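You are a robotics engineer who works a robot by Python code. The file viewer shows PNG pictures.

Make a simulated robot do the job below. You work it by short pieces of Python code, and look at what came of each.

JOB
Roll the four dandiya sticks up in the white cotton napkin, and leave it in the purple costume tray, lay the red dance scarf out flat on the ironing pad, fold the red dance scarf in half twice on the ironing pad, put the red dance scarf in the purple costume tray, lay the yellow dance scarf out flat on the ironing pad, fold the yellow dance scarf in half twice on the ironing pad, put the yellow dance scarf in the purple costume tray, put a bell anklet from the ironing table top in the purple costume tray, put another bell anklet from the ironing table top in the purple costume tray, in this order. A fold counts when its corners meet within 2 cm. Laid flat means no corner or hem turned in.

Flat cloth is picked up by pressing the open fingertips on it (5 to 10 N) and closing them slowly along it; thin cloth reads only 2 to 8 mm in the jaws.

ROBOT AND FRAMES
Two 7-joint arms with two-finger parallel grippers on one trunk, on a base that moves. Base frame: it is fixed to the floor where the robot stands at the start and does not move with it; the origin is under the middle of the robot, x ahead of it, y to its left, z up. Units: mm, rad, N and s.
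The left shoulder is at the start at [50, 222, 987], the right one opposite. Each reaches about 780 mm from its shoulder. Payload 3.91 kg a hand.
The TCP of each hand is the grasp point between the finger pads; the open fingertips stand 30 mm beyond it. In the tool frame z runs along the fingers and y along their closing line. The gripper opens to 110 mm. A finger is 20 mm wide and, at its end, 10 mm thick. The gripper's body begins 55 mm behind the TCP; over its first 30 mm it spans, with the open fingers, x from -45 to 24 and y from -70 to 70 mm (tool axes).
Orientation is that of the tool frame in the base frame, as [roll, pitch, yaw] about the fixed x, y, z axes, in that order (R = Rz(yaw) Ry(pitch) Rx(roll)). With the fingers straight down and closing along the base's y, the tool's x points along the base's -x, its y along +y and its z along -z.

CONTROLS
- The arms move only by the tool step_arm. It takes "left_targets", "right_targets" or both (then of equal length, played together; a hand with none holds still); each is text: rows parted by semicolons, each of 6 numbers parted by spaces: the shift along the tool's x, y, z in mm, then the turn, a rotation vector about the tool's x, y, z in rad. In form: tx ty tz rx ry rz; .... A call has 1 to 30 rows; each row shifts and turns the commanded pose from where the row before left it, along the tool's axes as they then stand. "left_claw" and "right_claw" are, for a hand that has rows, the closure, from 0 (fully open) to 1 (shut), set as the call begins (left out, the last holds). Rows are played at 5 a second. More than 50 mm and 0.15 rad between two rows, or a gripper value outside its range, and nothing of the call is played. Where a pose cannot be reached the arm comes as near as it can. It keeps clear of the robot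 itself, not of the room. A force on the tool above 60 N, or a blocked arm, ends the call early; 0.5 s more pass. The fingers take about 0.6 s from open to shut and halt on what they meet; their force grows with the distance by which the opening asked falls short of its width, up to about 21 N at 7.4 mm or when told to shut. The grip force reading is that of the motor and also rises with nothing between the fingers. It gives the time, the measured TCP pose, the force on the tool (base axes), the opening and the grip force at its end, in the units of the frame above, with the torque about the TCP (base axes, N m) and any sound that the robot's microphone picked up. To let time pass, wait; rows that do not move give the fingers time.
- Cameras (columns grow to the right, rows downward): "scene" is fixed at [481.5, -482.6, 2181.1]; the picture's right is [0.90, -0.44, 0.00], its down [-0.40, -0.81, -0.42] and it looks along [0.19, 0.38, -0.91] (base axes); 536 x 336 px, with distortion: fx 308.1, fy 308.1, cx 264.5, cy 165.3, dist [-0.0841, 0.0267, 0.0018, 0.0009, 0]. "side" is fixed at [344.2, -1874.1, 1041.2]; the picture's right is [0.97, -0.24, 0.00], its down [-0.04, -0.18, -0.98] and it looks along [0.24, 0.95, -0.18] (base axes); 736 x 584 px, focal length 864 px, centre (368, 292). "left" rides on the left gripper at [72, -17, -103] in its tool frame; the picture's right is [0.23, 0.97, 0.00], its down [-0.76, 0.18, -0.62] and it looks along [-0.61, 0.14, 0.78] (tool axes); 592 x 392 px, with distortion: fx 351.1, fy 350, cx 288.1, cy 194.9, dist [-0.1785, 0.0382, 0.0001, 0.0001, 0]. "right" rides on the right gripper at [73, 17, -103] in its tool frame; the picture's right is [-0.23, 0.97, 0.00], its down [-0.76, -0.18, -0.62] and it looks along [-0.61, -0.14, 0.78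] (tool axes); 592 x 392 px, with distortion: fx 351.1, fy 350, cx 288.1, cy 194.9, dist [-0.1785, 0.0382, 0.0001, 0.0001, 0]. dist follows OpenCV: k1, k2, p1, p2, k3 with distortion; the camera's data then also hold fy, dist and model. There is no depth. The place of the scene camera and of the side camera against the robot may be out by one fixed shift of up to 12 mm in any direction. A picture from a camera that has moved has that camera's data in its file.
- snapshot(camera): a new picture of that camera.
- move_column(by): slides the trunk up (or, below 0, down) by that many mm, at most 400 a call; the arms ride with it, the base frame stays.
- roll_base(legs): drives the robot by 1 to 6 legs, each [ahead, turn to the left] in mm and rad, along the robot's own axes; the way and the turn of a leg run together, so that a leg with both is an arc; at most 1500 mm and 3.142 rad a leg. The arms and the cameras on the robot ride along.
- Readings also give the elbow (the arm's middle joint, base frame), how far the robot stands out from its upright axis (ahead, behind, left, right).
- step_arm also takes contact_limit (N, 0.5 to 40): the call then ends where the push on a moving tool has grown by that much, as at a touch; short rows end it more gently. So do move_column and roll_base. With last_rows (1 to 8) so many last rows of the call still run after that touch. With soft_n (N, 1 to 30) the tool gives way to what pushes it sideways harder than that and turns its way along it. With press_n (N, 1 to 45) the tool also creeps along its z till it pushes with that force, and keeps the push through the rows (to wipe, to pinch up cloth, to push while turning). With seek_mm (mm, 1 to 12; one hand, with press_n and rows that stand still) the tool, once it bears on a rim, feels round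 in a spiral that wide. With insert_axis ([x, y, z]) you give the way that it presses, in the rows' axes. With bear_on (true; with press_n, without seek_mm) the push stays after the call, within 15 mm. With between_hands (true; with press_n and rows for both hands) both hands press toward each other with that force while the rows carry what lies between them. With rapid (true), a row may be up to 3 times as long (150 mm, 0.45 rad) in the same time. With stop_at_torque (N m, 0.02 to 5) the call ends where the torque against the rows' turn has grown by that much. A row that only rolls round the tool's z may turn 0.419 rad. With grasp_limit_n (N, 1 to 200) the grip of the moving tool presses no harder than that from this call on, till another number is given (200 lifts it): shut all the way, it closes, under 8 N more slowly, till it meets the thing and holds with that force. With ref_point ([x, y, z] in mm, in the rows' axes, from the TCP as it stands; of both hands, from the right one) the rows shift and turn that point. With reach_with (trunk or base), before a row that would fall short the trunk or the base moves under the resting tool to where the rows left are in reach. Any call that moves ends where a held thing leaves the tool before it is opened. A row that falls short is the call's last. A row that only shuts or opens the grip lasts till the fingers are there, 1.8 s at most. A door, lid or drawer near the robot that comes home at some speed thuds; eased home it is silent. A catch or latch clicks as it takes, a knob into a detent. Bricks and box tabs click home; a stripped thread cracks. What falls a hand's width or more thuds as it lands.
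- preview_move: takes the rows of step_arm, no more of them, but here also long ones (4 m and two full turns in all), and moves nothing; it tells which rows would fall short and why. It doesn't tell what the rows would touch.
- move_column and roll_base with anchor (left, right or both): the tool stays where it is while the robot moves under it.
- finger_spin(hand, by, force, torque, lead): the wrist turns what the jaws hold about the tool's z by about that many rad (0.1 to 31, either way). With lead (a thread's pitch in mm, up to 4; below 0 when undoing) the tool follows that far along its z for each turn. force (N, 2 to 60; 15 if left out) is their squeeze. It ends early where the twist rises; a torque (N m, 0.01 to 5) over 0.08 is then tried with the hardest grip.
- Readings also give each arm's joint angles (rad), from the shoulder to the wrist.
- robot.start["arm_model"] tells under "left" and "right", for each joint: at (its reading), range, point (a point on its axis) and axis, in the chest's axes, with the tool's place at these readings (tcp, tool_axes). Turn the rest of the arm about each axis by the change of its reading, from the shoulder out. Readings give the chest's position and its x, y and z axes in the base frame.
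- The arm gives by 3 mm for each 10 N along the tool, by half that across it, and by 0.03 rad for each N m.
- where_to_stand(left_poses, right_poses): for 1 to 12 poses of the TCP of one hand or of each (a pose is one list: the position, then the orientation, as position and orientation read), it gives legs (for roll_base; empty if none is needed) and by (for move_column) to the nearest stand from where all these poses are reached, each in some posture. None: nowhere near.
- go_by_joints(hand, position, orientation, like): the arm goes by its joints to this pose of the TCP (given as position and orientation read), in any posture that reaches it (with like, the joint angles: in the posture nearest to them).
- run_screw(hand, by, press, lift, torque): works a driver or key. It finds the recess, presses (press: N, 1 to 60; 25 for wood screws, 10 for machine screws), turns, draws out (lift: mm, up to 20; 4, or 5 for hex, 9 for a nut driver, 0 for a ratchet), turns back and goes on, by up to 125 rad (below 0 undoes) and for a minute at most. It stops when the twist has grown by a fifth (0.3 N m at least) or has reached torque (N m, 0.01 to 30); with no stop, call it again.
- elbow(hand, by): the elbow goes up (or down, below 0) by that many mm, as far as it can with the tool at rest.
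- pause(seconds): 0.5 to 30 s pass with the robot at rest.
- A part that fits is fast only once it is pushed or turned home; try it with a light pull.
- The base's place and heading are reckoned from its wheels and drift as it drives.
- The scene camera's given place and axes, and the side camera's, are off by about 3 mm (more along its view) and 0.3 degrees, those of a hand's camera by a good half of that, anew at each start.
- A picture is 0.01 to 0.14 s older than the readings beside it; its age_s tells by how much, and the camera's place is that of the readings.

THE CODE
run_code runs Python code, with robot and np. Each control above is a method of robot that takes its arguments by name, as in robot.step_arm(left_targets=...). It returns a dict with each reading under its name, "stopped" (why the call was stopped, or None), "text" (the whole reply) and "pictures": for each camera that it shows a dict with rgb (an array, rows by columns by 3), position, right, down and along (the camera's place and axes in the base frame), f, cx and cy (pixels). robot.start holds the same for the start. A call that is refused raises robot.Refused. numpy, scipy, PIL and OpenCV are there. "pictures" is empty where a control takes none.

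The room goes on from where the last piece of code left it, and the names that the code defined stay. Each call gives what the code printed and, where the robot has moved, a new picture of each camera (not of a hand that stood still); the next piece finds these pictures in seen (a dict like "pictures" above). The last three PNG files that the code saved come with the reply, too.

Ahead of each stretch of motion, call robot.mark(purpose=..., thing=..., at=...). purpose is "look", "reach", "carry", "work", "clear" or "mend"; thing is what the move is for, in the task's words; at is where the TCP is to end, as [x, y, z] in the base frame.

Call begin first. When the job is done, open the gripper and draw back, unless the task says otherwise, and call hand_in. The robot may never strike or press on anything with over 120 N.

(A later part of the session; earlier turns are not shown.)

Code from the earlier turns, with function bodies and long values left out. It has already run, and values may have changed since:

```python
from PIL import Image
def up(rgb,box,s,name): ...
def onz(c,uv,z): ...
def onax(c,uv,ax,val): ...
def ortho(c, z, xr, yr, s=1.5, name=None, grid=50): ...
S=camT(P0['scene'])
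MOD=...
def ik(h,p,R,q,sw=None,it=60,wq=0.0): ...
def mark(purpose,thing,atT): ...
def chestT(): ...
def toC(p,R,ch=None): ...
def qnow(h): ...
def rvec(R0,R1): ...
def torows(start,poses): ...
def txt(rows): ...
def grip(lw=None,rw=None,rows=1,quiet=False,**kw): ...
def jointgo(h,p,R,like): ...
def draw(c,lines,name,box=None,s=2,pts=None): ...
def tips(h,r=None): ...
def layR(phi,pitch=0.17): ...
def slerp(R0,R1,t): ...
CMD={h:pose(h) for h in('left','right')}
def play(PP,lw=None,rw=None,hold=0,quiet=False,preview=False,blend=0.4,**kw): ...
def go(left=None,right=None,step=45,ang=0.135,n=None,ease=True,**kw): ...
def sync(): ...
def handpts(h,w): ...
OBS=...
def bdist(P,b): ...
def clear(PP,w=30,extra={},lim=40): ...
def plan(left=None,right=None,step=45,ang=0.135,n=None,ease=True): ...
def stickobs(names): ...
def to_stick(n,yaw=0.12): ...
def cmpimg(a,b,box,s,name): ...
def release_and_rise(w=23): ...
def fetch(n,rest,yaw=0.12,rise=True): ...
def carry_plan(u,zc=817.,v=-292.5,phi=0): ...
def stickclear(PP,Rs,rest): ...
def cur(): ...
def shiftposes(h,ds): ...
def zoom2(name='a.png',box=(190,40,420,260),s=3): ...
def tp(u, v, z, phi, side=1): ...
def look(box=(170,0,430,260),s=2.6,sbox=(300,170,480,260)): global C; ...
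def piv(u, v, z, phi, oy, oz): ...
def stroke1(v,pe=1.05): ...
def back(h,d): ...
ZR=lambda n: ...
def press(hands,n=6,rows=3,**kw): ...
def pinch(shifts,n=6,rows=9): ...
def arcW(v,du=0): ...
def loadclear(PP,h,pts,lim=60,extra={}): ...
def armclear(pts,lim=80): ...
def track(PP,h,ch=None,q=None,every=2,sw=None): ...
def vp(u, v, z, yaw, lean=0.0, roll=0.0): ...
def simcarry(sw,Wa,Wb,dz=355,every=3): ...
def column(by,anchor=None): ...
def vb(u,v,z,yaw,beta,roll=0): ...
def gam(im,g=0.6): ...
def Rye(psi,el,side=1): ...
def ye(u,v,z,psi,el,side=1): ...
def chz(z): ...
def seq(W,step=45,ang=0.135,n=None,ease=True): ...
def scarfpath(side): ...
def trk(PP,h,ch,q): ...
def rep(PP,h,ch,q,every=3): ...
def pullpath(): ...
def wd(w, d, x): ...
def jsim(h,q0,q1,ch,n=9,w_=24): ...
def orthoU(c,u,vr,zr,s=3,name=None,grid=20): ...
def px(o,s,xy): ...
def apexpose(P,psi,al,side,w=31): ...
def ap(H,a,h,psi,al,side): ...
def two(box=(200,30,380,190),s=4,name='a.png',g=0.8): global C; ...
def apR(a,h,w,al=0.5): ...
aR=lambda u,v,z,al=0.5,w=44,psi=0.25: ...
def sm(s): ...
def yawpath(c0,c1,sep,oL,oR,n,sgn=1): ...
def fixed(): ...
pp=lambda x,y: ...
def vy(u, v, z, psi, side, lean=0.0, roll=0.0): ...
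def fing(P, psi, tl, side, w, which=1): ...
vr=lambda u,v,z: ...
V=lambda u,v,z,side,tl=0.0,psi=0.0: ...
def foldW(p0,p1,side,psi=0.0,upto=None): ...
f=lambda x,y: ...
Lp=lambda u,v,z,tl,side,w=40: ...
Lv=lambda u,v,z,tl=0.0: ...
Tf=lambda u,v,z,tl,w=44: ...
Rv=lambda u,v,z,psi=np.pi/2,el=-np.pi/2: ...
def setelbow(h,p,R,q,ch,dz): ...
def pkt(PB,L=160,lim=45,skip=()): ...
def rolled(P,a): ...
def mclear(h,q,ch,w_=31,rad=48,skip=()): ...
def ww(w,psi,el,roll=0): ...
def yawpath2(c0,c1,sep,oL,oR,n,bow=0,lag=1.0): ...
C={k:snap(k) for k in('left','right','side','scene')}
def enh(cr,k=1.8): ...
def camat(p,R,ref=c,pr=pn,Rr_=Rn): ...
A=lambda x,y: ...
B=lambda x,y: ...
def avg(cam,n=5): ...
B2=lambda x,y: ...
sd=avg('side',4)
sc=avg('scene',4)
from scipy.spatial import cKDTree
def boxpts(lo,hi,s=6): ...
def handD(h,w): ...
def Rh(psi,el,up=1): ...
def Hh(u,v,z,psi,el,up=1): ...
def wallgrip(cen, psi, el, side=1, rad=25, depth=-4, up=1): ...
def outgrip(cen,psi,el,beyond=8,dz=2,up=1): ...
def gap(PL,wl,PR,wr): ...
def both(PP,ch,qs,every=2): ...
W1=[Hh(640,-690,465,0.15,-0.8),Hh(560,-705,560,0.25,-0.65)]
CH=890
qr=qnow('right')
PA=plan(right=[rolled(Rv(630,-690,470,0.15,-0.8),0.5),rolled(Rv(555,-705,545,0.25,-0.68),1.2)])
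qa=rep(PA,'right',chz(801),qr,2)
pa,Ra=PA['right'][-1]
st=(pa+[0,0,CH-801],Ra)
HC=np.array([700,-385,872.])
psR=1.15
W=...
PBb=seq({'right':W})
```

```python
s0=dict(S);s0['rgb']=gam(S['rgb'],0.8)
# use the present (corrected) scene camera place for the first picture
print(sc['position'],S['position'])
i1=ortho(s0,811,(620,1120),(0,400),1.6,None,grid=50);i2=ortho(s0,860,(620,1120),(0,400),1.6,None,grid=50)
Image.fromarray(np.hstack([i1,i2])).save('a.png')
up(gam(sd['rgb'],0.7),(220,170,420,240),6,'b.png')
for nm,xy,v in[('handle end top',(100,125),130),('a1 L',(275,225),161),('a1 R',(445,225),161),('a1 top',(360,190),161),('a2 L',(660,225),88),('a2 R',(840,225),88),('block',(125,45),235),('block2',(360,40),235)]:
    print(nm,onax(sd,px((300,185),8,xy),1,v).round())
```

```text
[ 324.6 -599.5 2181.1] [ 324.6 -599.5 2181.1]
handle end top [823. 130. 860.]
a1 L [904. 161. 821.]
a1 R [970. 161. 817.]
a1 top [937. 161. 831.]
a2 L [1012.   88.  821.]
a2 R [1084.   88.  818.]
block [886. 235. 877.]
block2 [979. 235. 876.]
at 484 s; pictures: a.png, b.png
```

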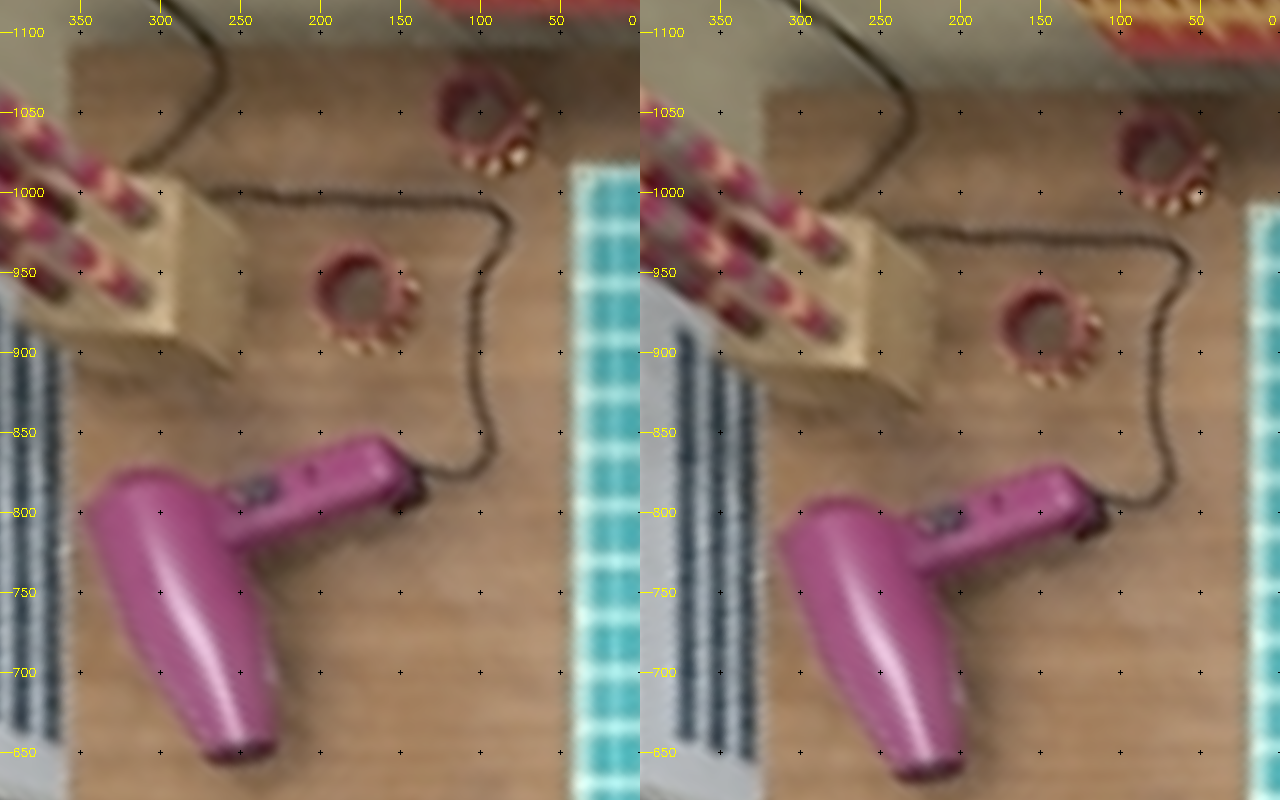

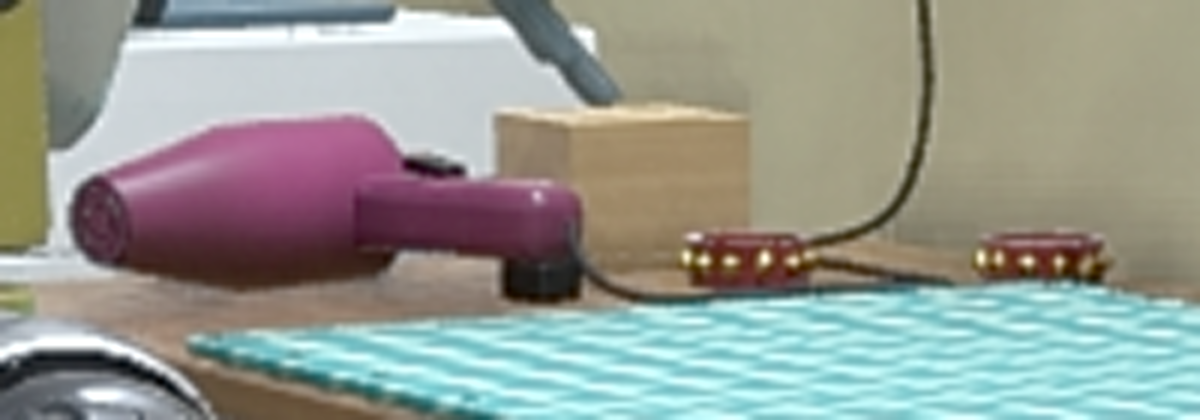

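```python
OBS['dryerh']=((770,112,800),(832,240,862));OBS['block']=((884,233,800),(990,335,877))
A1=np.array([936,161,811.]);A2=np.array([1045,88,811.])
for ps,el in[(0.3,-1.05),(0.45,-1.25),(0.55,-1.2),(0.55,-1.3)]:
    P=wallgrip(A1,ps,el);H_=handD('left',44)@P[1].T+P[0]
    print(ps,el,{n:round(bdist(H_,OBS[n]).min()) for n in('block','dryer','dryerh')},H_[:,2].min().round())
for eL,eR,dp in[(1.25,0.6,-0.4),(1.25,0.55,-0.35),(1.25,0.65,-0.45),(1.0,0.65,-0.35)]:
    PLh=wallgrip(HC,psR-np.pi/2+dp,-eL);PRh=outgrip(HC,psR,-eR)
    print(eL,eR,dp,gap(PLh,14,PRh,84),gap(PLh,14,PRh,58)[0],gap(PLh,40,PRh,58)[0])
def prev_long(W,dz=0):
    a={}
    for h,ps in W.items():
        a[h+'_targets']=txt(torows(CMD[h],[(p+[0,0,dz],R) for p,R in ps]))
    r=robot.preview_move(**a);print(r['text']);return r
PLh=wallgrip(HC,psR-np.pi/2-0.4,-1.25);PRh=outgrip(HC,psR,-0.6)
d=np.array([0,0,CH-801.])
WR=[(PA['right'][-1][0]+d,PA['right'][-1][1]),Hh(535,-690,760,0.45,-0.35),Hh(550,-625,862,0.75,-0.35),Hh(625,-520,900,1.05,-0.5),outgrip(HC-70*Rh(psR,-0.6)[:,2],psR,-0.6),outgrip(HC-35*Rh(psR,-0.6)[:,2],psR,-0.6),PRh]
WL=[Hh(880,100,960,0.3,-1.2),Hh(800,-150,920,-0.3,-1.25),PLh,PLh,PLh,PLh,PLh]
prev_long({'left':WL,'right':WR},801-CH)
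```

```text
0.3 -1.05 {'block': 9, 'dryer': 13, 'dryerh': 11} 802.0
0.45 -1.25 {'block': 12, 'dryer': 22, 'dryerh': 25} 804.0
0.55 -1.2 {'block': 16, 'dryer': 13, 'dryerh': 20} 803.0
0.55 -1.3 {'block': 15, 'dryer': 20, 'dryerh': 27} 804.0
1.25 0.6 -0.4 (23, [18.0, 66.0, -55.0], [24.0, -24.0, -55.0]) 13 9
1.25 0.55 -0.35 (26, [10.0, 7.0, 30.0], [6.0, 42.0, 30.0]) 14 9
1.25 0.65 -0.45 (20, [18.0, 66.0, -55.0], [24.0, -24.0, -55.0]) 12 9
1.0 0.65 -0.35 (20, [18.0, 66.0, -55.0], [24.0, -42.0, -55.0]) 11 3
every row is in reach
at 484 s; pictures: scene, side
```

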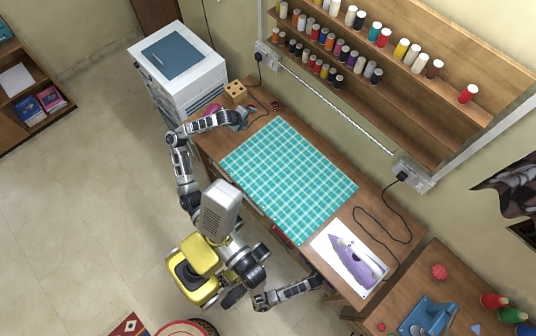

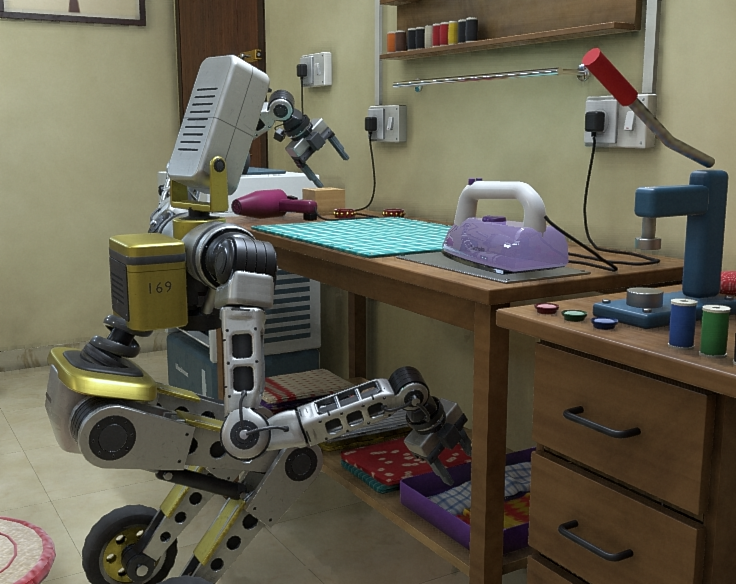

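```python
for k in(10,20,35,60):
    print(k,end=' ');prev_long({'left':WL,'right':WR[:-1]+[(PRh[0]+k*np.array([np.cos(psR),np.sin(psR),0]),PRh[1])]},801-CH)
```

```text
10 every row is in reach
20 every row is in reach
35 every row is in reach
60 every row is in reach
at 484 s; pictures: scene, side
```

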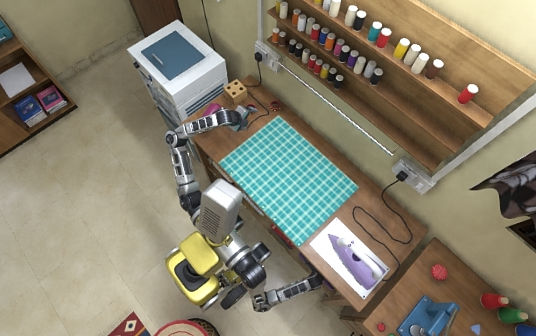

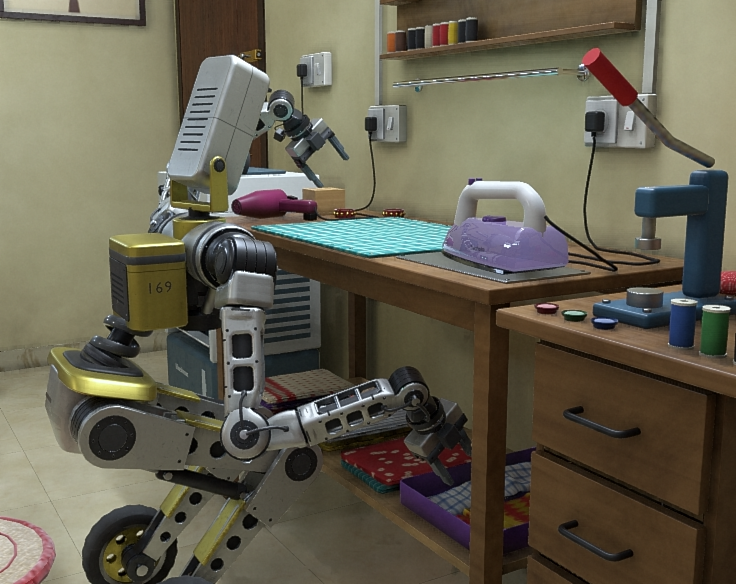

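```python
CH=870
def simcol(h,q,P,z0,z1):
    for z in np.linspace(z0,z1,8): q,e,pts=ik(h,*toC(*P,chz(z)),q,None,it=30)
    return q
ql=simcol('left',qnow('left'),CMD['left'],801,CH);qr=simcol('right',qnow('right'),CMD['right'],801,CH)
print(ql.round(2),qr.round(2))
HC=np.array([700,-385,868.]);psR=1.15;eR=0.6;dP=-0.35
G1=wallgrip(A1,0.5,-1.27);lift=lambda P,dz:(P[0]+[0,0,dz],P[1]);back=lambda P,d:(P[0]-d*P[1][:,2],P[1])
L1p=seq({'left':[CMD['left'],back(G1,75)]});q=rep(L1p,'left',chz(CH),ql,3);clear(L1p,60)
L2p=seq({'left':[back(G1,75),G1]});q=rep(L2p,'left',chz(CH),q,3)
PLh=wallgrip(HC,psR-np.pi/2+dP,-1.27);PRh=outgrip(HC,psR,-eR)
L3p=seq({'left':[G1,lift(G1,45),Hh(880,40,885,0.15,-1.27),Hh(780,-220,880,-0.45,-1.27),PLh]});q=rep(L3p,'left',chz(CH),q,3);clear(L3p,14)
G2=wallgrip(A2,0.2,-1.03)
L4p=seq({'left':[PLh,back(PLh,45),Hh(800,-200,915,-0.35,-1.2),back(G2,75),G2]});q=rep(L4p,'left',chz(CH),q,3);clear(L4p,44)
PLh2=wallgrip(HC,psR-np.pi/2+dP,-1.03)
L5p=seq({'left':[G2,lift(G2,45),Hh(900,-100,880,-0.2,-1.03),PLh2]});q=rep(L5p,'left',chz(CH),q,3);clear(L5p,14)
W=[CMD['right'],rolled(Rv(635,-688,478,0.15,-0.75),0.45),rolled(Rv(555,-705,580,0.28,-0.5),1.1),Hh(535,-690,745,0.45,-0.33),Hh(550,-625,850,0.75,-0.35),Hh(615,-530,892,1.05,-0.5),back(PRh,70)]
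R1p=seq({'right':W});q=rep(R1p,'right',chz(CH),qr,2);clear(R1p,84)
R2p=seq({'right':[back(PRh,70),PRh]});qH=rep(R2p,'right',chz(CH),q,2)
```

```text
[ 2.4  1.1 -1.8  1.8  1.5 -1.4 -0.8] [-0.2  0.2  0.5  1.8  0.7 -1.1  1. ]
l 0 [853.  59. 924.] [2.38, 1.11, -1.81, 1.8, 1.56, -1.45, -0.91] e0 el [510. 222. 975.] wr [ 713.   54. 1093.] {}
l 3 [870.  94. 909.] [2.33, 1.07, -1.83, 1.57, 1.65, -1.51, -1.44] e0 el [524. 215. 977.] wr [ 756.   92. 1097.] {}
l 6 [886. 130. 894.] [2.27, 0.97, -1.86, 1.32, 1.69, -1.59, -1.94] e0 el [547. 198. 983.] wr [ 800.  120. 1096.] {}
l 9 [903. 168. 880.] [2.2, 0.86, -1.9, 1.05, 1.67, -1.66, -2.44] e0 el [575. 174. 989.] wr [ 843.  139. 1090.] {}
l 10 [906. 173. 879.] [2.2, 0.84, -1.91, 1.02, 1.66, -1.67, -2.5] e0 el [579. 171. 989.] wr [ 848.  142. 1089.] {}
left 11 rows, near: {'dryerh': (26, 4), 'dryer': (37, 8), 'block': (22, 10)}
l 0 [912. 176. 856.] [2.16, 0.86, -1.91, 1.04, 1.65, -1.62, -2.5] e0 el [581. 174. 980.] wr [ 855.  145. 1066.] {}
l 2 [925. 184. 807.] [2.07, 0.88, -1.93, 1.05, 1.64, -1.51, -2.49] e0 el [586. 179. 961.] wr [ 868.  152. 1017.] {'dryer': 42}
l 0 [925. 184. 836.] [2.1, 0.84, -1.92, 0.98, 1.65, -1.57, -2.53] e0 el [589. 170. 972.] wr [ 868.  152. 1046.] {}
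l 3 [890.  72. 878.] [2.21, 0.83, -1.85, 1.3, 1.73, -1.65, -2.46] e0 el [578. 169. 994.] wr [ 826.   57. 1088.] {}
l 6 [843. -56. 883.] [2.23, 0.74, -1.76, 1.57, 1.84, -1.62, -2.37] e0 el [ 588.  149. 1010.] wr [ 778.  -51. 1093.] {}
l 9 [ 794. -183.  881.] [2.22, 0.53, -1.67, 1.68, 1.94, -1.54, -2.33] e0 el [ 614.   95. 1030.] wr [ 733. -160. 1091.] {}
l 12 [ 743. -309.  870.] [2.2, 0.24, -1.59, 1.63, 1.97, -1.45, -2.34] e0 el [ 637.   11. 1042.] wr [ 691. -270. 1080.] {}
l 14 [ 718. -368.  864.] [2.18, 0.07, -1.56, 1.54, 1.98, -1.42, -2.38] e0 el [ 641.  -37. 1042.] wr [ 672. -323. 1074.] {}
left 15 rows, near: {'table': (25, 0), 'dryer': (36, 0), 'block': (28, 0)}
l 0 [ 712. -362.  891.] [2.23, 0.08, -1.52, 1.51, 2.02, -1.48, -2.4] e0 el [ 633.  -34. 1052.] wr [ 665. -317. 1101.] {}
l 3 [ 768. -257.  912.] [2.26, 0.36, -1.58, 1.6, 1.97, -1.53, -2.33] e0 el [ 620.   47. 1051.] wr [ 702. -222. 1119.] {}
l 6 [ 839. -143.  907.] [2.24, 0.59, -1.69, 1.59, 1.84, -1.54, -2.36] e0 el [ 605.  110. 1029.] wr [ 755. -123. 1109.] {}
l 9 [913. -32. 891.] [2.18, 0.71, -1.78, 1.42, 1.7, -1.48, -2.48] e0 el [ 598.  142. 1003.] wr [ 815.  -30. 1087.] {}
l 12 [988.  80. 875.] [2.08, 0.7, -1.83, 1.04, 1.61, -1.38, -2.65] e0 el [612. 139. 983.] wr [ 878.   62. 1065.] {}
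l 15 [1042.  113.  807.] [1.89, 0.59, -1.83, 0.72, 1.62, -1.21, -2.79] e0 el [647. 109. 947.] wr [931.  90. 996.] {}
left 16 rows, near: {'socket': (18, 14), 'table': (-6, 15)}
l 0 [1042.  113.  835.] [1.93, 0.54, -1.82, 0.63, 1.64, -1.27, -2.84] e0 el [650.  97. 958.] wr [ 931.   90. 1024.] {}
l 3 [978.  17. 865.] [2.08, 0.7, -1.81, 1.21, 1.62, -1.33, -2.6] e0 el [614. 138. 983.] wr [ 865.   14. 1053.] {}
l 6 [904. -94. 879.] [2.16, 0.69, -1.75, 1.56, 1.67, -1.36, -2.43] e0 el [ 605.  136. 1002.] wr [ 793.  -73. 1068.] {}
l 9 [ 830. -205.  874.] [2.18, 0.57, -1.68, 1.77, 1.72, -1.31, -2.3] e0 el [ 616.  104. 1019.] wr [ 726. -159. 1062.] {}
l 12 [ 754. -317.  867.] [2.19, 0.33, -1.6, 1.83, 1.76, -1.25, -2.22] e0 el [ 633.   39. 1037.] wr [ 665. -247. 1056.] {}
l 14 [ 719. -369.  864.] [2.2, 0.19, -1.56, 1.8, 1.77, -1.22, -2.21] e0 el [ 638.   -1. 1043.] wr [ 638. -290. 1053.] {}
left 15 rows, near: {'table': (22, 0), 'socket': (2, 0)}
r 0 [ 709. -672.  426.] [-0.28, 0.22, 0.54, 1.82, 0.73, -1.15, 0.98] e0 el [ 322. -552.  588.] wr [ 576. -690.  601.] {}
r 2 [ 657. -683.  462.] [-0.42, 0.14, 0.74, 1.96, 0.95, -1.18, 1.05] e0 el [ 279. -529.  597.] wr [ 506. -706.  620.] {}
r 4 [ 616. -692.  502.] [-0.5, 0.09, 0.93, 2.04, 1.19, -1.27, 1.17] e0 el [ 253. -518.  606.] wr [ 451. -725.  643.] {}
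r 6 [ 582. -699.  545.] [-0.55, 0.08, 1.1, 2.06, 1.43, -1.39, 1.34] e0 el [ 238. -517.  614.] wr [ 405. -746.  668.] {}
r 8 [ 553. -703.  599.] [-0.6, 0.1, 1.27, 2.08, 1.66, -1.49, 1.58] e0 el [ 224. -523.  624.] wr [ 367. -761.  701.] {}
r 10 [ 542. -695.  690.] [-0.65, 0.23, 1.43, 2.15, 1.93, -1.58, 2.0] e0 el [ 214. -561.  642.] wr [ 355. -775.  775.] {}
r 12 [ 540. -671.  776.] [-0.71, 0.41, 1.57, 2.2, 2.18, -1.6, 2.32] e0 el [ 211. -609.  668.] wr [ 361. -777.  849.] {}
r 14 [ 552. -622.  851.] [-0.73, 0.68, 1.66, 2.24, 2.38, -1.58, 2.52] e0 el [ 235. -678.  709.] wr [ 402. -764.  928.] {}
r 16 [ 598. -554.  881.] [-0.75, 1.03, 1.56, 2.28, 2.41, -1.43, 2.63] e0 el [ 288. -742.  771.] wr [ 487. -717.  979.] {}
r 18 [ 646. -483.  898.] [-0.78, 1.4, 1.47, 2.27, 2.38, -1.22, 2.73] e0 el [ 359. -774.  847.] wr [ 560. -650. 1013.] {}
r 20 [ 679. -432.  905.] [-0.82, 1.66, 1.43, 2.22, 2.34, -1.08, 2.8] e0 el [ 416. -773.  900.] wr [ 605. -597. 1029.] {}
right 21 rows, near: {'table': (33, 13)}
r 0 [ 687. -415.  892.] [-0.84, 1.7, 1.41, 2.25, 2.29, -1.0, 2.82] e0 el [ 426. -771.  907.] wr [ 612. -581. 1017.] {}
r 2 [ 703. -379.  865.] [-0.91, 1.81, 1.35, 2.29, 2.18, -0.83, 2.89] e0 el [ 453. -764.  922.] wr [ 628. -545.  990.] {}
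at 484 s; pictures: none, as the robot has not moved
```

```python
G1=wallgrip(A1,0.5,-1.27,up=-1)
L1p=seq({'left':[CMD['left'],back(G1,75)]});q=rep(L1p,'left',chz(CH),ql,3);clear(L1p,60)
L2p=seq({'left':[back(G1,75),G1]});q=rep(L2p,'left',chz(CH),q,3)
H_=handD('left',44)@G1[1].T+G1[0];print({n:round(bdist(H_,OBS[n]).min()) for n in('block','dryer','dryerh')})
for dP in(-0.2,-0.3,-0.4):
  for eL in(1.27,1.03):
    PLh=wallgrip(HC,psR-np.pi/2+dP,-eL,up=-1);print(dP,eL,gap(PLh,14,PRh,84),gap(PLh,14,PRh,58)[0],gap(PLh,30,PRh,58)[0])
dP=-0.35;PLh=wallgrip(HC,psR-np.pi/2+dP,-1.27,up=-1)
L3p=seq({'left':[G1,lift(G1,45),Hh(880,40,890,0.15,-1.27,-1),Hh(780,-220,880,-0.45,-1.27,-1),PLh]});q=rep(L3p,'left',chz(CH),q,4);clear(L3p,14)
G2=wallgrip(A2,0.2,-1.03,up=-1)
L4p=seq({'left':[PLh,back(PLh,45),Hh(800,-200,915,-0.35,-1.2,-1),back(G2,75),G2]});q=rep(L4p,'left',chz(CH),q,4);clear(L4p,44)
for ps_,hc in[(1.0,(700,-385,868)),(1.3,(700,-385,868)),(1.15,(730,-370,868)),(1.15,(700,-340,868))]:
    P_=outgrip(np.array(hc,float),ps_,-eR);W2=W[:-1]+[back(P_,70),P_]
    o=trk(seq({'right':W2}),'right',chz(CH),qr);print(ps_,hc,o[-1][0].round(2).tolist(),max(x[1] for x in o).round(1),o[-1][2][3].round())
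```

```text
l 0 [852.  57. 925.] [2.38, 1.11, -1.81, 1.83, 1.52, -1.46, -0.71] e0 el [510. 221. 976.] wr [ 708.   45. 1091.] {}
l 3 [864.  83. 916.] [2.36, 1.07, -1.84, 1.74, 1.49, -1.51, -0.37] e0 el [520. 215. 981.] wr [ 732.   52. 1089.] {}
l 6 [875. 109. 906.] [2.33, 1.02, -1.87, 1.6, 1.5, -1.56, -0.06] e0 el [532. 206. 985.] wr [ 761.   65. 1089.] {}
l 9 [886. 133. 896.] [2.29, 0.96, -1.89, 1.43, 1.53, -1.61, 0.22] e0 el [547. 196. 988.] wr [ 793.   85. 1090.] {}
l 12 [897. 156. 886.] [2.24, 0.9, -1.9, 1.22, 1.59, -1.64, 0.47] e0 el [564. 183. 989.] wr [ 825.  113. 1090.] {}
l 15 [906. 173. 879.] [2.19, 0.84, -1.9, 1.02, 1.65, -1.67, 0.64] e0 el [579. 171. 988.] wr [ 848.  142. 1089.] {}
left 16 rows, near: {'block': (22, 15)}
l 0 [912. 176. 856.] [2.15, 0.86, -1.9, 1.04, 1.65, -1.62, 0.65] e0 el [581. 175. 979.] wr [ 855.  145. 1066.] {}
l 2 [925. 184. 807.] [2.06, 0.88, -1.92, 1.05, 1.63, -1.51, 0.65] e0 el [586. 179. 960.] wr [ 868.  152. 1017.] {'dryer': 41}
{'block': 14, 'dryer': 21, 'dryerh': 25}
-0.2 1.27 (17, [-24.0, -66.0, -95.0], [76.0, -5.0, -84.0]) 15 12
-0.2 1.03 (18, [-6.0, -66.0, -55.0], [24.0, -42.0, -55.0]) 10 6
-0.3 1.27 (21, [-12.0, -66.0, -55.0], [24.0, -24.0, -55.0]) 14 12
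-0.3 1.03 (22, [10.0, -24.0, -6.0], [10.0, -42.0, 18.0]) 11 6
-0.4 1.27 (23, [-18.0, -66.0, -55.0], [24.0, -24.0, -55.0]) 13 12
-0.4 1.03 (23, [10.0, -24.0, -6.0], [10.0, -42.0, 18.0]) 12 7
l 0 [925. 184. 836.] [2.1, 0.84, -1.91, 0.98, 1.65, -1.57, 0.61] e0 el [590. 171. 971.] wr [ 868.  152. 1046.] {}
l 4 [876.  30. 890.] [2.23, 0.8, -1.81, 1.38, 1.77, -1.67, 0.7] e0 el [ 580.  163. 1001.] wr [ 811.   22. 1100.] {}
l 8 [ 811. -141.  883.] [2.22, 0.62, -1.69, 1.66, 1.91, -1.58, 0.8] e0 el [ 605.  117. 1022.] wr [ 748. -123. 1093.] {}
l 12 [ 743. -309.  870.] [2.19, 0.24, -1.58, 1.63, 1.97, -1.46, 0.8] e0 el [ 638.   11. 1041.] wr [ 691. -270. 1080.] {}
l 14 [ 718. -368.  864.] [2.18, 0.07, -1.55, 1.54, 1.97, -1.43, 0.76] e0 el [ 642.  -37. 1041.] wr [ 672. -322. 1074.] {}
left 15 rows, near: {'table': (25, 0), 'dryer': (36, 0), 'block': (28, 0)}
l 0 [ 712. -362.  891.] [2.22, 0.08, -1.51, 1.51, 2.01, -1.48, 0.74] e0 el [ 634.  -34. 1051.] wr [ 665. -317. 1101.] {}
l 4 [ 790. -218.  914.] [2.26, 0.45, -1.61, 1.61, 1.94, -1.55, 0.83] e0 el [ 615.   71. 1045.] wr [ 718. -188. 1120.] {}
l 8 [889. -69. 896.] [2.2, 0.69, -1.74, 1.49, 1.74, -1.51, 0.7] e0 el [ 600.  135. 1010.] wr [ 794.  -60. 1095.] {}
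l 12 [988.  80. 875.] [2.08, 0.7, -1.82, 1.04, 1.6, -1.38, 0.5] e0 el [613. 139. 982.] wr [ 878.   62. 1065.] {}
l 15 [1042.  113.  807.] [1.89, 0.59, -1.82, 0.72, 1.61, -1.22, 0.35] e0 el [648. 110. 947.] wr [931.  90. 996.] {'dryerh': 50}
left 16 rows, near: {'table': (-6, 15)}
1.0 (700, -385, 868) [-0.29, 1.9, 0.71, 2.38, 2.14, -0.64, 3.0] 37.5 [ 425. -757.  969.]
1.3 (700, -385, 868) [-0.91, 1.85, 1.3, 2.2, 2.37, -0.88, 2.61] 0.0 [ 462. -761.  927.]
1.15 (730, -370, 868) [-0.93, 1.93, 1.31, 2.2, 2.17, -0.77, 2.88] 0.0 [ 481. -752.  939.]
1.15 (700, -340, 868) [-0.69, 1.99, 1.1, 2.32, 2.16, -0.64, 3.0] 5.2 [ 476. -744.  971.]
at 484 s; pictures: none, as the robot has not moved
```

```python
psR=1.3;PRh=outgrip(HC,psR,-eR)
mark('reach','bell anklet',G1[0])
r=column(CH-801,'both')
WR=[CMD['right'],rolled(Rv(635,-688,478,0.15,-0.75),0.45),rolled(Rv(555,-705,580,0.28,-0.5),1.1),Hh(533,-690,745,0.48,-0.33),Hh(548,-625,852,0.82,-0.35),Hh(622,-530,895,1.15,-0.5),back(PRh,75)]
R1p=seq({'right':WR},step=42,ang=0.125);n=len(R1p['right'])
L1p=seq({'left':[CMD['left'],back(G1,80)]},n=n)
PP={'left':L1p['left'],'right':R1p['right']}
both(PP,chestT(),{h:qnow(h) for h in PP},4);clear(PP,84)
pv=play(PP,preview=True)
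```

```text
t=485.8 stop=None
 l p[829.4  50.1 948.4] z[0.66, 0.03, -0.75] x[-0.05, 1.0, -0.0] F[ 1.4 -0.6 -0.1] w91.6 g0.0 q[2.38, 1.12, -1.79, 1.84, 1.53, -1.45, -0.78] el[509.2 222.5 974. ]
 r p[ 707.9 -670.4  438.4] z[0.58, 0.07, -0.82] x[-0.12, 0.99, -0.0] F[-1.6 -0.1  1.5] w58.2 g0.1 q[-0.22, 0.25, 0.47, 1.76, 0.66, -1.13, 0.96] el[ 338.1 -559.1  588. ]
 chest z 871 
l 0 [852.  57. 924.] [2.37, 1.11, -1.8, 1.83, 1.52, -1.46, -0.71] e0 el [511. 222. 975.] wr [ 708.   45. 1090.] {}
l 4 [862.  80. 917.] [2.36, 1.07, -1.83, 1.75, 1.49, -1.51, -0.41] e0 el [519. 216. 979.] wr [ 728.   51. 1089.] {}
l 8 [872. 102. 910.] [2.33, 1.03, -1.85, 1.64, 1.49, -1.56, -0.13] e0 el [529. 209. 984.] wr [ 753.   60. 1090.] {}
l 12 [881. 123. 902.] [2.3, 0.98, -1.87, 1.5, 1.51, -1.6, 0.12] e0 el [541. 200. 987.] wr [ 780.   76. 1092.] {}
l 16 [890. 143. 894.] [2.27, 0.93, -1.88, 1.33, 1.56, -1.64, 0.34] e0 el [555. 190. 990.] wr [ 808.   97. 1093.] {}
l 20 [899. 163. 887.] [2.22, 0.87, -1.88, 1.13, 1.61, -1.67, 0.55] e0 el [570. 178. 990.] wr [ 835.  125. 1094.] {}
l 22 [904. 172. 883.] [2.19, 0.84, -1.88, 1.01, 1.65, -1.68, 0.64] e0 el [579. 171. 990.] wr [ 847.  141. 1094.] {}
r 0 [ 710. -671.  424.] [-0.27, 0.23, 0.53, 1.81, 0.72, -1.14, 0.98] e0 el [ 323. -553.  589.] wr [ 578. -689.  600.] {}
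r 4 [ 624. -690.  492.] [-0.5, 0.1, 0.89, 2.02, 1.14, -1.24, 1.13] e0 el [ 257. -519.  605.] wr [ 461. -720.  637.] {}
r 8 [ 562. -703.  571.] [-0.59, 0.08, 1.2, 2.06, 1.57, -1.44, 1.45] e0 el [ 229. -516.  621.] wr [ 378. -755.  681.] {}
r 12 [ 535. -691.  729.] [-0.69, 0.3, 1.5, 2.14, 2.06, -1.6, 2.15] e0 el [ 209. -582.  655.] wr [ 350. -784.  804.] {}
r 16 [ 562. -607.  860.] [-0.74, 0.79, 1.61, 2.21, 2.42, -1.58, 2.5] e0 el [ 250. -700.  727.] wr [ 432. -764.  941.] {}
r 20 [ 654. -484.  901.] [-0.77, 1.47, 1.39, 2.17, 2.46, -1.26, 2.56] e0 el [ 375. -776.  861.] wr [ 590. -660. 1016.] {}
r 22 [ 685. -438.  908.] [-0.8, 1.71, 1.35, 2.1, 2.48, -1.15, 2.55] e0 el [ 427. -771.  911.] wr [ 637. -613. 1032.] {'ironh2': 40}
left 23 rows, near: {'block': (16, 22), 'dryer': (38, 22)}
right 23 rows, near: {'table': (32, 14), 'ironn': (37, 19), 'ironh': (27, 21)}
hands apart 523.0
23 rows: every row is in reach
at 486 s; pictures: scene, side
```

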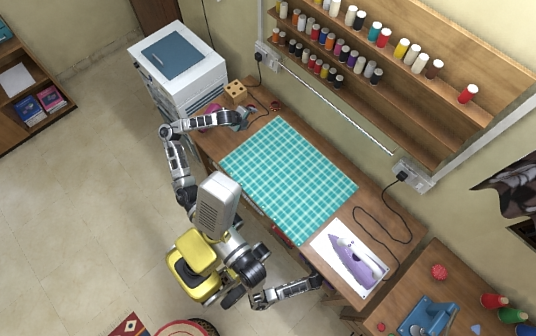

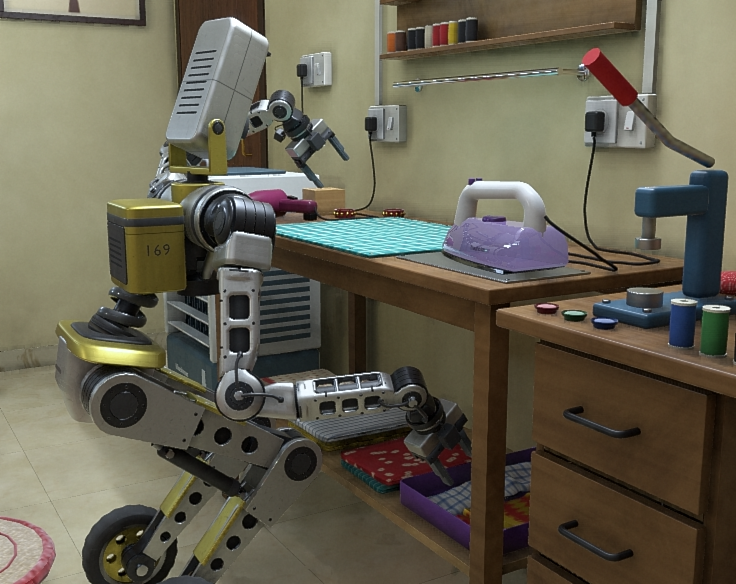

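```python
for hc,ps_ in[((680,-375,874),1.3),((680,-375,874),1.35),((675,-385,876),1.3)]:
    P_=outgrip(np.array(hc,float),ps_,-eR)
    W2=WR[:4]+[Hh(545,-625,856,0.82,-0.35),Hh(608,-528,900,1.15,-0.5),back(P_,75),P_]
    R_=seq({'right':W2},step=42,ang=0.125);o=trk(R_,'right',chestT(),qnow('right'));print(hc,ps_,o[-1][0].round(2).tolist(),max(x[1] for x in o).round(1),o[-1][2][3].round(),max(x[0][3] for x in o).round(2));clear(R_,84,lim=60)
```

```text
(680, -375, 874) 1.3 [-0.9, 1.83, 1.35, 2.27, 2.35, -0.88, 2.7] 0.0 [ 458. -762.  927.] 2.27
right 25 rows, near: {'tray': (49, 0), 'table': (34, 14), 'iron': (58, 19), 'ironn': (52, 19), 'ironh': (44, 21)}
(680, -375, 874) 1.35 [-0.9, 1.85, 1.33, 2.24, 2.4, -0.9, 2.62] 0.0 [ 461. -761.  929.] 2.24
right 25 rows, near: {'tray': (49, 0), 'table': (34, 14), 'iron': (57, 19), 'ironn': (52, 19), 'ironh': (39, 21), 'ironh2': (58, 20)}
(675, -385, 876) 1.3 [-0.89, 1.79, 1.36, 2.27, 2.36, -0.91, 2.69] 0.0 [ 448. -765.  920.] 2.27
right 25 rows, near: {'tray': (49, 0), 'table': (35, 15), 'iron': (56, 19), 'ironn': (54, 19), 'ironh': (43, 21), 'ironh2': (59, 21)}
at 486 s; pictures: none, as the robot has not moved
```

```python
HC=np.array([680,-375,874.]);psR=1.3;PRh=outgrip(HC,psR,-eR)
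WR=WR[:4]+[Hh(545,-625,856,0.82,-0.35),Hh(608,-528,900,1.15,-0.5),back(PRh,75)]
R1p=seq({'right':WR},step=42,ang=0.125);n=len(R1p['right'])
L1p=seq({'left':[CMD['left'],back(G1,80)]},n=n)
PP={'left':L1p['left'],'right':R1p['right']}
pv=play(PP,preview=True)
if 'every row is in reach' in pv['text']:
    r=play(PP,lw=46,rw=86)
    cl=avg('left',4);Image.fromarray(gam(cl['rgb'],0.8)).save('a.png')
```

```text
23 rows: every row is in reach
t=490.8 stop=None
 l p[896.3 168.  912.7] z[0.26, 0.14, -0.96] x[-0.84, -0.46, -0.29] F[ 1.2 -1.8  0.9] w45.6 g0.0 q[2.18, 0.84, -1.86, 1.0, 1.63, -1.7, 0.64] el[581.2 169.9 988. ]
 r p[ 657.9 -454.3  931.8] z[0.22, 0.8, -0.56] x[0.15, 0.54, 0.83] F[-2.7  0.2 -0.5] w86.2 g0.1 q[-0.79, 1.69, 1.41, 2.16, 2.48, -1.16, 2.63] el[ 420.  -772.1  906. ]
 chest z 870 left joints allow a turn about the tool's z of: [3.491, -2.269] | right joints allow a turn about the tool's z of: [0.349, -5.585]
at 491 s; pictures: scene, right, left, side, a.png
```

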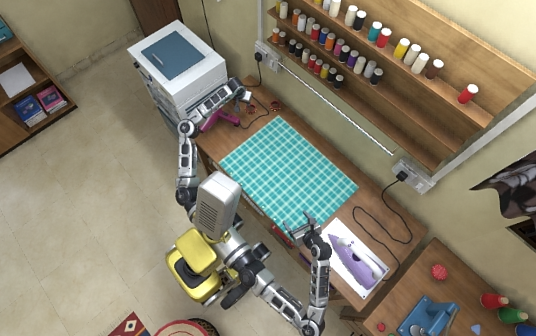

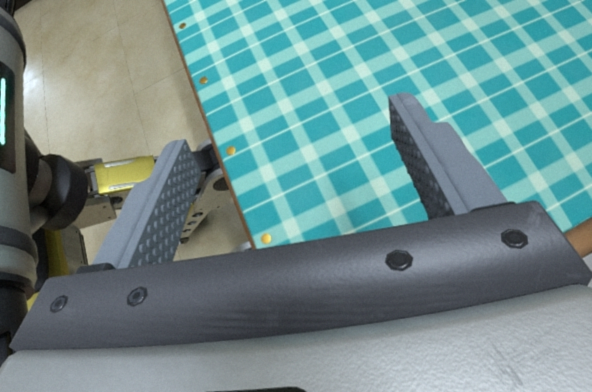

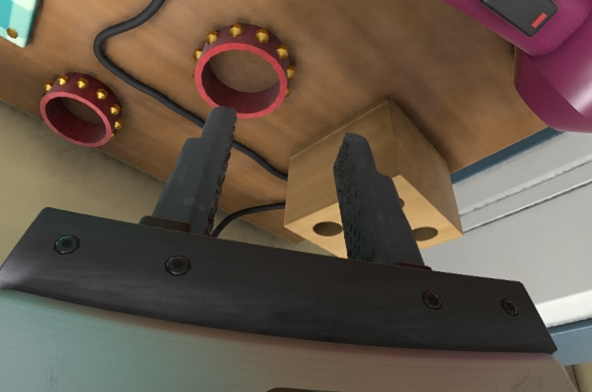

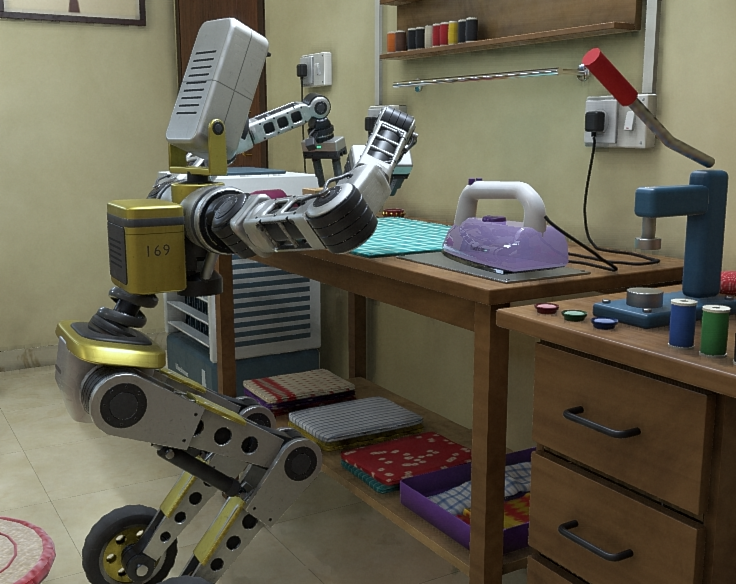

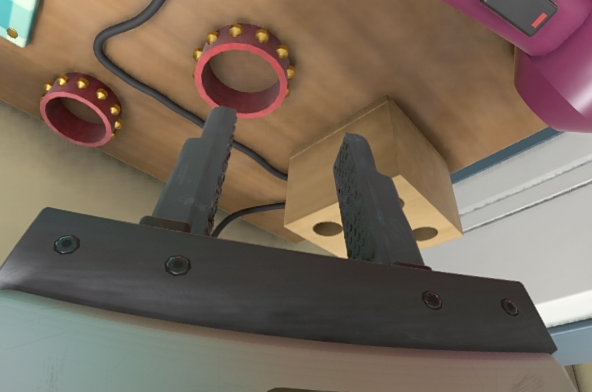

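```python
cl1=cl
im1=ortho(cl,822,(880,1110),(40,270),4,None,grid=25)
Image.fromarray(im1).save('a.png')
up(cl['rgb'],(180,10,310,130),7,'b.png')
up(cl['rgb'],(25,60,135,160),8,'c.png')
```

```text
at 491 s; pictures: a.png, b.png, c.png
```

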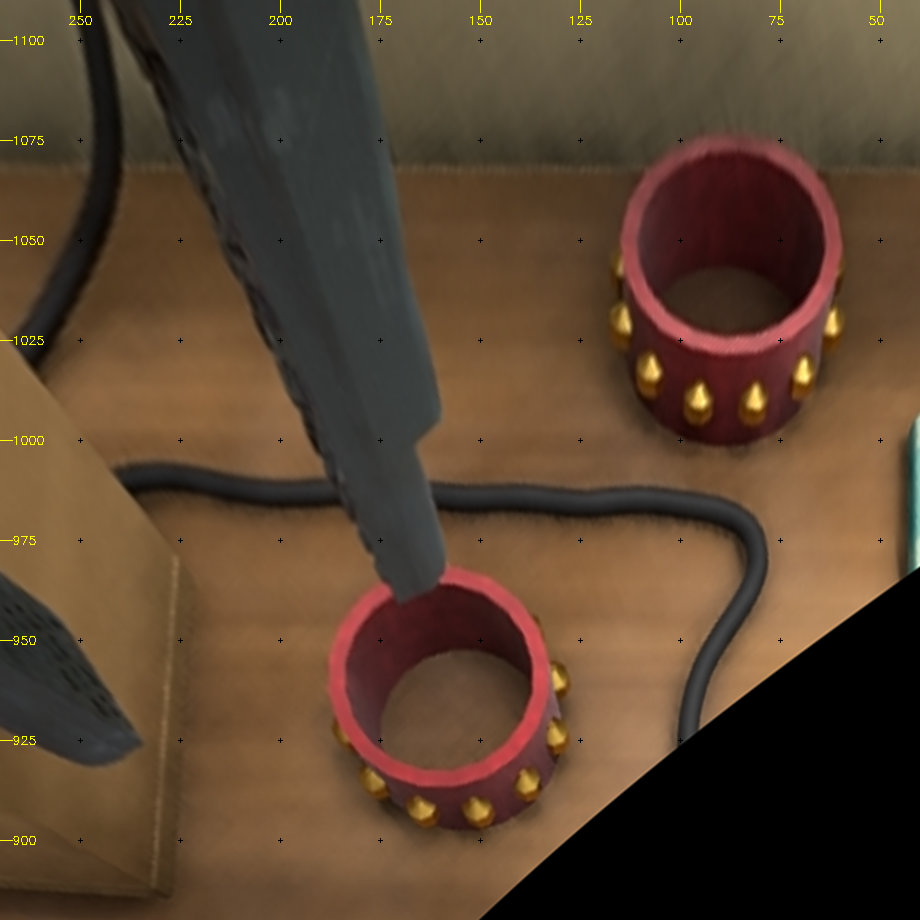

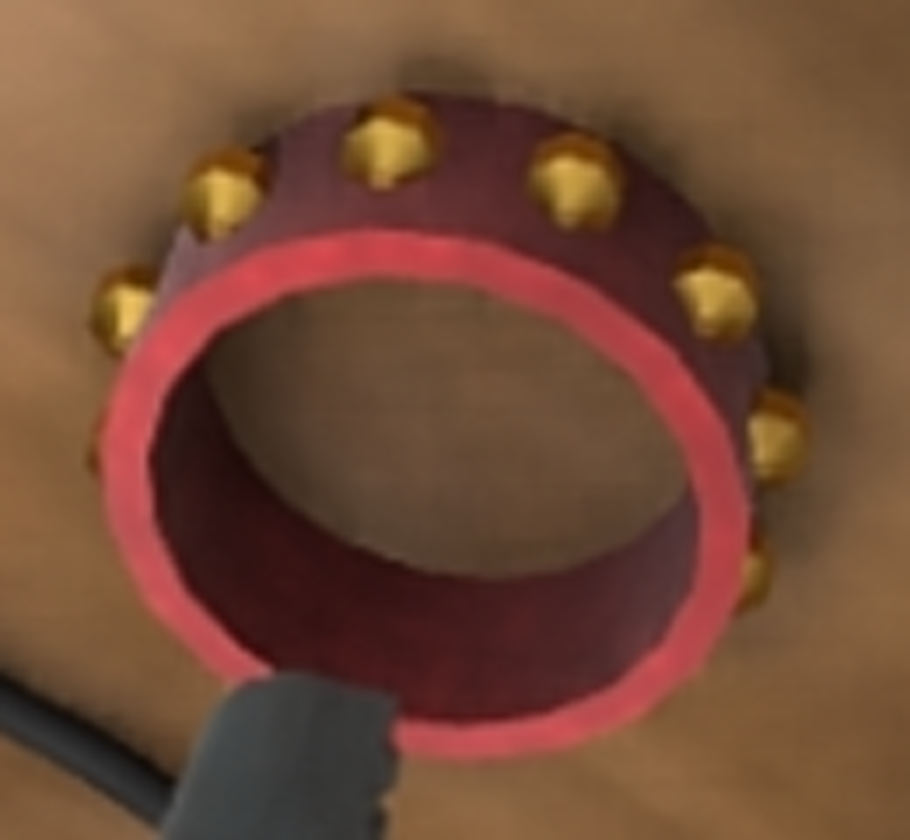

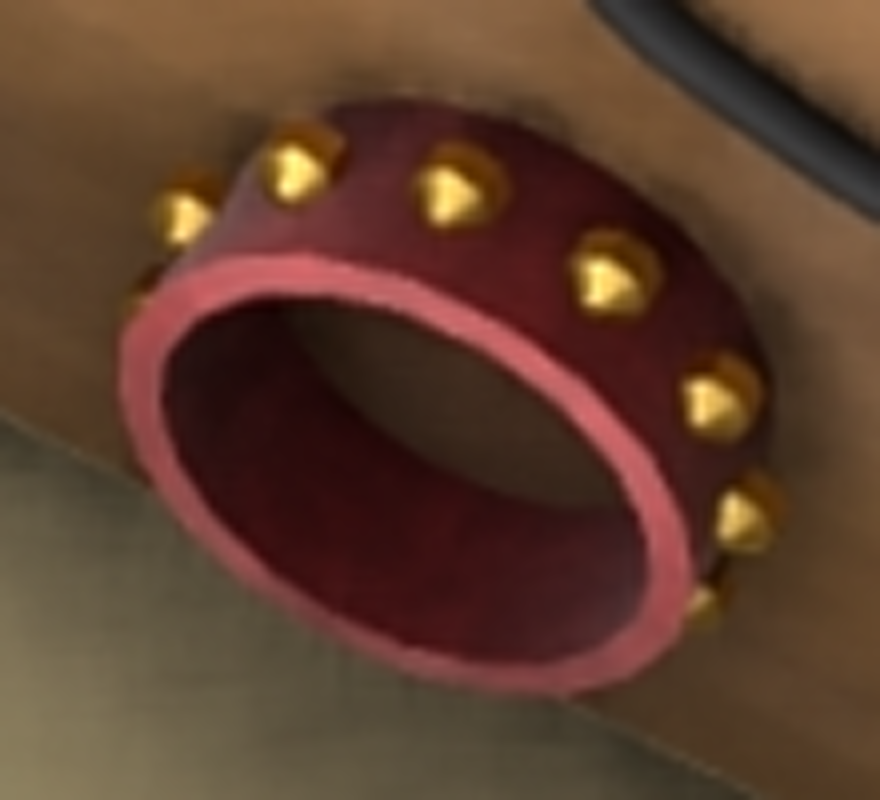

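```python
from scipy.optimize import least_squares
c_old=C['left'];print(c_old['position'],cl1['position'])
oldp=[px((325,0),10,p) for p in[(338,350),(350,270),(385,165),(440,70),(510,10),(720,130),(705,220),(660,345),(590,440),(500,515),(440,535),(370,495)]]
newp=[px((25,60),8,p) for p in[(120,370),(150,300),(270,255),(400,272),(530,345),(640,450),(697,580),(650,660),(560,697),(430,675),(280,605),(165,495)]]
def fitring(obs,x0,z=None):
    def f(x):
        zz=x[3] if z is None else z
        return np.concatenate([[np.linalg.norm(onz(c_,p,zz)[:2]-x[:2])-x[2] for p in ps] for c_,ps in obs])
    s=least_squares(f,x0 if z is None else x0[:3]);return s.x.round(1),np.abs(s.fun).max().round(1)
print(fitring([(c_old,oldp),(cl1,newp)],[1048,88,27,822]))
for z in(818,820,822,824):print(z,fitring([(c_old,oldp)],[1048,88,27,822],z),fitring([(cl1,newp)],[1048,88,27,822],z))
a1p=[px((180,10),7,p) for p in[(102,460),(130,350),(230,262),(380,228),(520,252),(660,335),(735,440),(750,530),(715,650),(610,735),(490,760),(160,615)]]
for z in(818,820,822):print(z,fitring([(cl1,a1p)],[940,160,27,822],z))
print('block',onz(cl1,(388,96),801).round(),[onz(cl1,(463,236),z).round() for z in(870,876)],[onz(cl1,(285,226),z).round() for z in(870,876)],onz(cl1,(289,158),801).round())
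```

```text
[ 745.8  118.9 1014.8] [818.  105.1 989.8]
(array([1049.9,   86.4,   28. ,  821.1]), np.float64(1.6))
818 (array([1054.5,   84.7,   28.6]), np.float64(0.7)) (array([1054.4,   87. ,   28.1]), np.float64(0.7))
820 (array([1051.4,   85.1,   28.3]), np.float64(0.7)) (array([1051.6,   87.2,   27.7]), np.float64(0.7))
822 (array([1048.2,   85.4,   28. ]), np.float64(0.7)) (array([1048.9,   87.4,   27.4]), np.float64(0.7))
824 (array([1045.1,   85.7,   27.7]), np.float64(0.7)) (array([1046.1,   87.6,   27.1]), np.float64(0.7))
818 (array([943.8, 161.8,  28.4]), np.float64(0.3))
820 (array([942.3, 161.1,  28.1]), np.float64(0.3))
822 (array([940.8, 160.5,  27.8]), np.float64(0.3))
block [894. 245. 801.] [array([900., 333., 870.]), array([896., 322., 876.])] [array([983., 236., 870.]), array([974., 230., 876.])] [990. 241. 801.]
at 491 s; pictures: none, as the robot has not moved
```

```python
A1=np.array([941.5,160.8,811.]);A2=np.array([1050,86.5,811.])
G1=wallgrip(A1,0.5,-1.27,rad=25.5,depth=-4,up=-1)
mark('reach','bell anklet',G1[0])
r=go(left=[back(G1,24)],step=30,lw=45,quiet=True)
r=go(left=[G1],n=4,lw=45,contact_limit=7)
print([t.round(1) for t in tips('left')])
if not r['stopped']:
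    r=grip(lw=0,rows=1,grasp_limit_n=16)
cl=avg('left',3);Image.fromarray(gam(cl['rgb'],0.8)).save('a.png')
```

```text
t=493.2 stop=None
 l p[923.1 179.6 835.7] z[0.26, 0.14, -0.96] x[-0.84, -0.46, -0.29] F[ 0.4 -1.4  1.3] w45.6 g0.1 q[2.04, 0.86, -1.9, 1.0, 1.63, -1.52, 0.63] el[591.8 174.1 959. ]
 r p[ 657.8 -453.9  931.7] z[0.23, 0.8, -0.56] x[0.15, 0.54, 0.83] F[-2.6  0.6 -0.4] w86.2 g0.3 q[-0.79, 1.69, 1.41, 2.16, 2.48, -1.15, 2.63] el[ 420.  -772.1  906. ]
 chest z 870 left joints allow a turn about the tool's z of: [3.491, -2.269]
[array([950.2, 168.4, 809.9]), array([928.4, 208.4, 810. ]), array([933.4, 159.3, 804.1]), array([911.6, 199.3, 804.1])]
t=494.8 stop=None
 l p[923.  179.8 836.6] z[0.26, 0.14, -0.95] x[-0.84, -0.46, -0.3] F[ 0.9 -1.2  0.2] w8.6 g14.5 q[2.04, 0.86, -1.9, 1.01, 1.63, -1.52, 0.63] el[591.1 175.3 959. ]
 r p[ 657.7 -454.   931.7] z[0.23, 0.8, -0.56] x[0.15, 0.54, 0.83] F[-2.7  0.6 -0.4] w86.2 g0.0 q[-0.79, 1.69, 1.41, 2.16, 2.48, -1.15, 2.63] el[ 420.  -772.1  906. ]
 chest z 870 left joints allow a turn about the tool's z of: [3.491, -2.269]
at 495 s; pictures: scene, left, side, a.png
```

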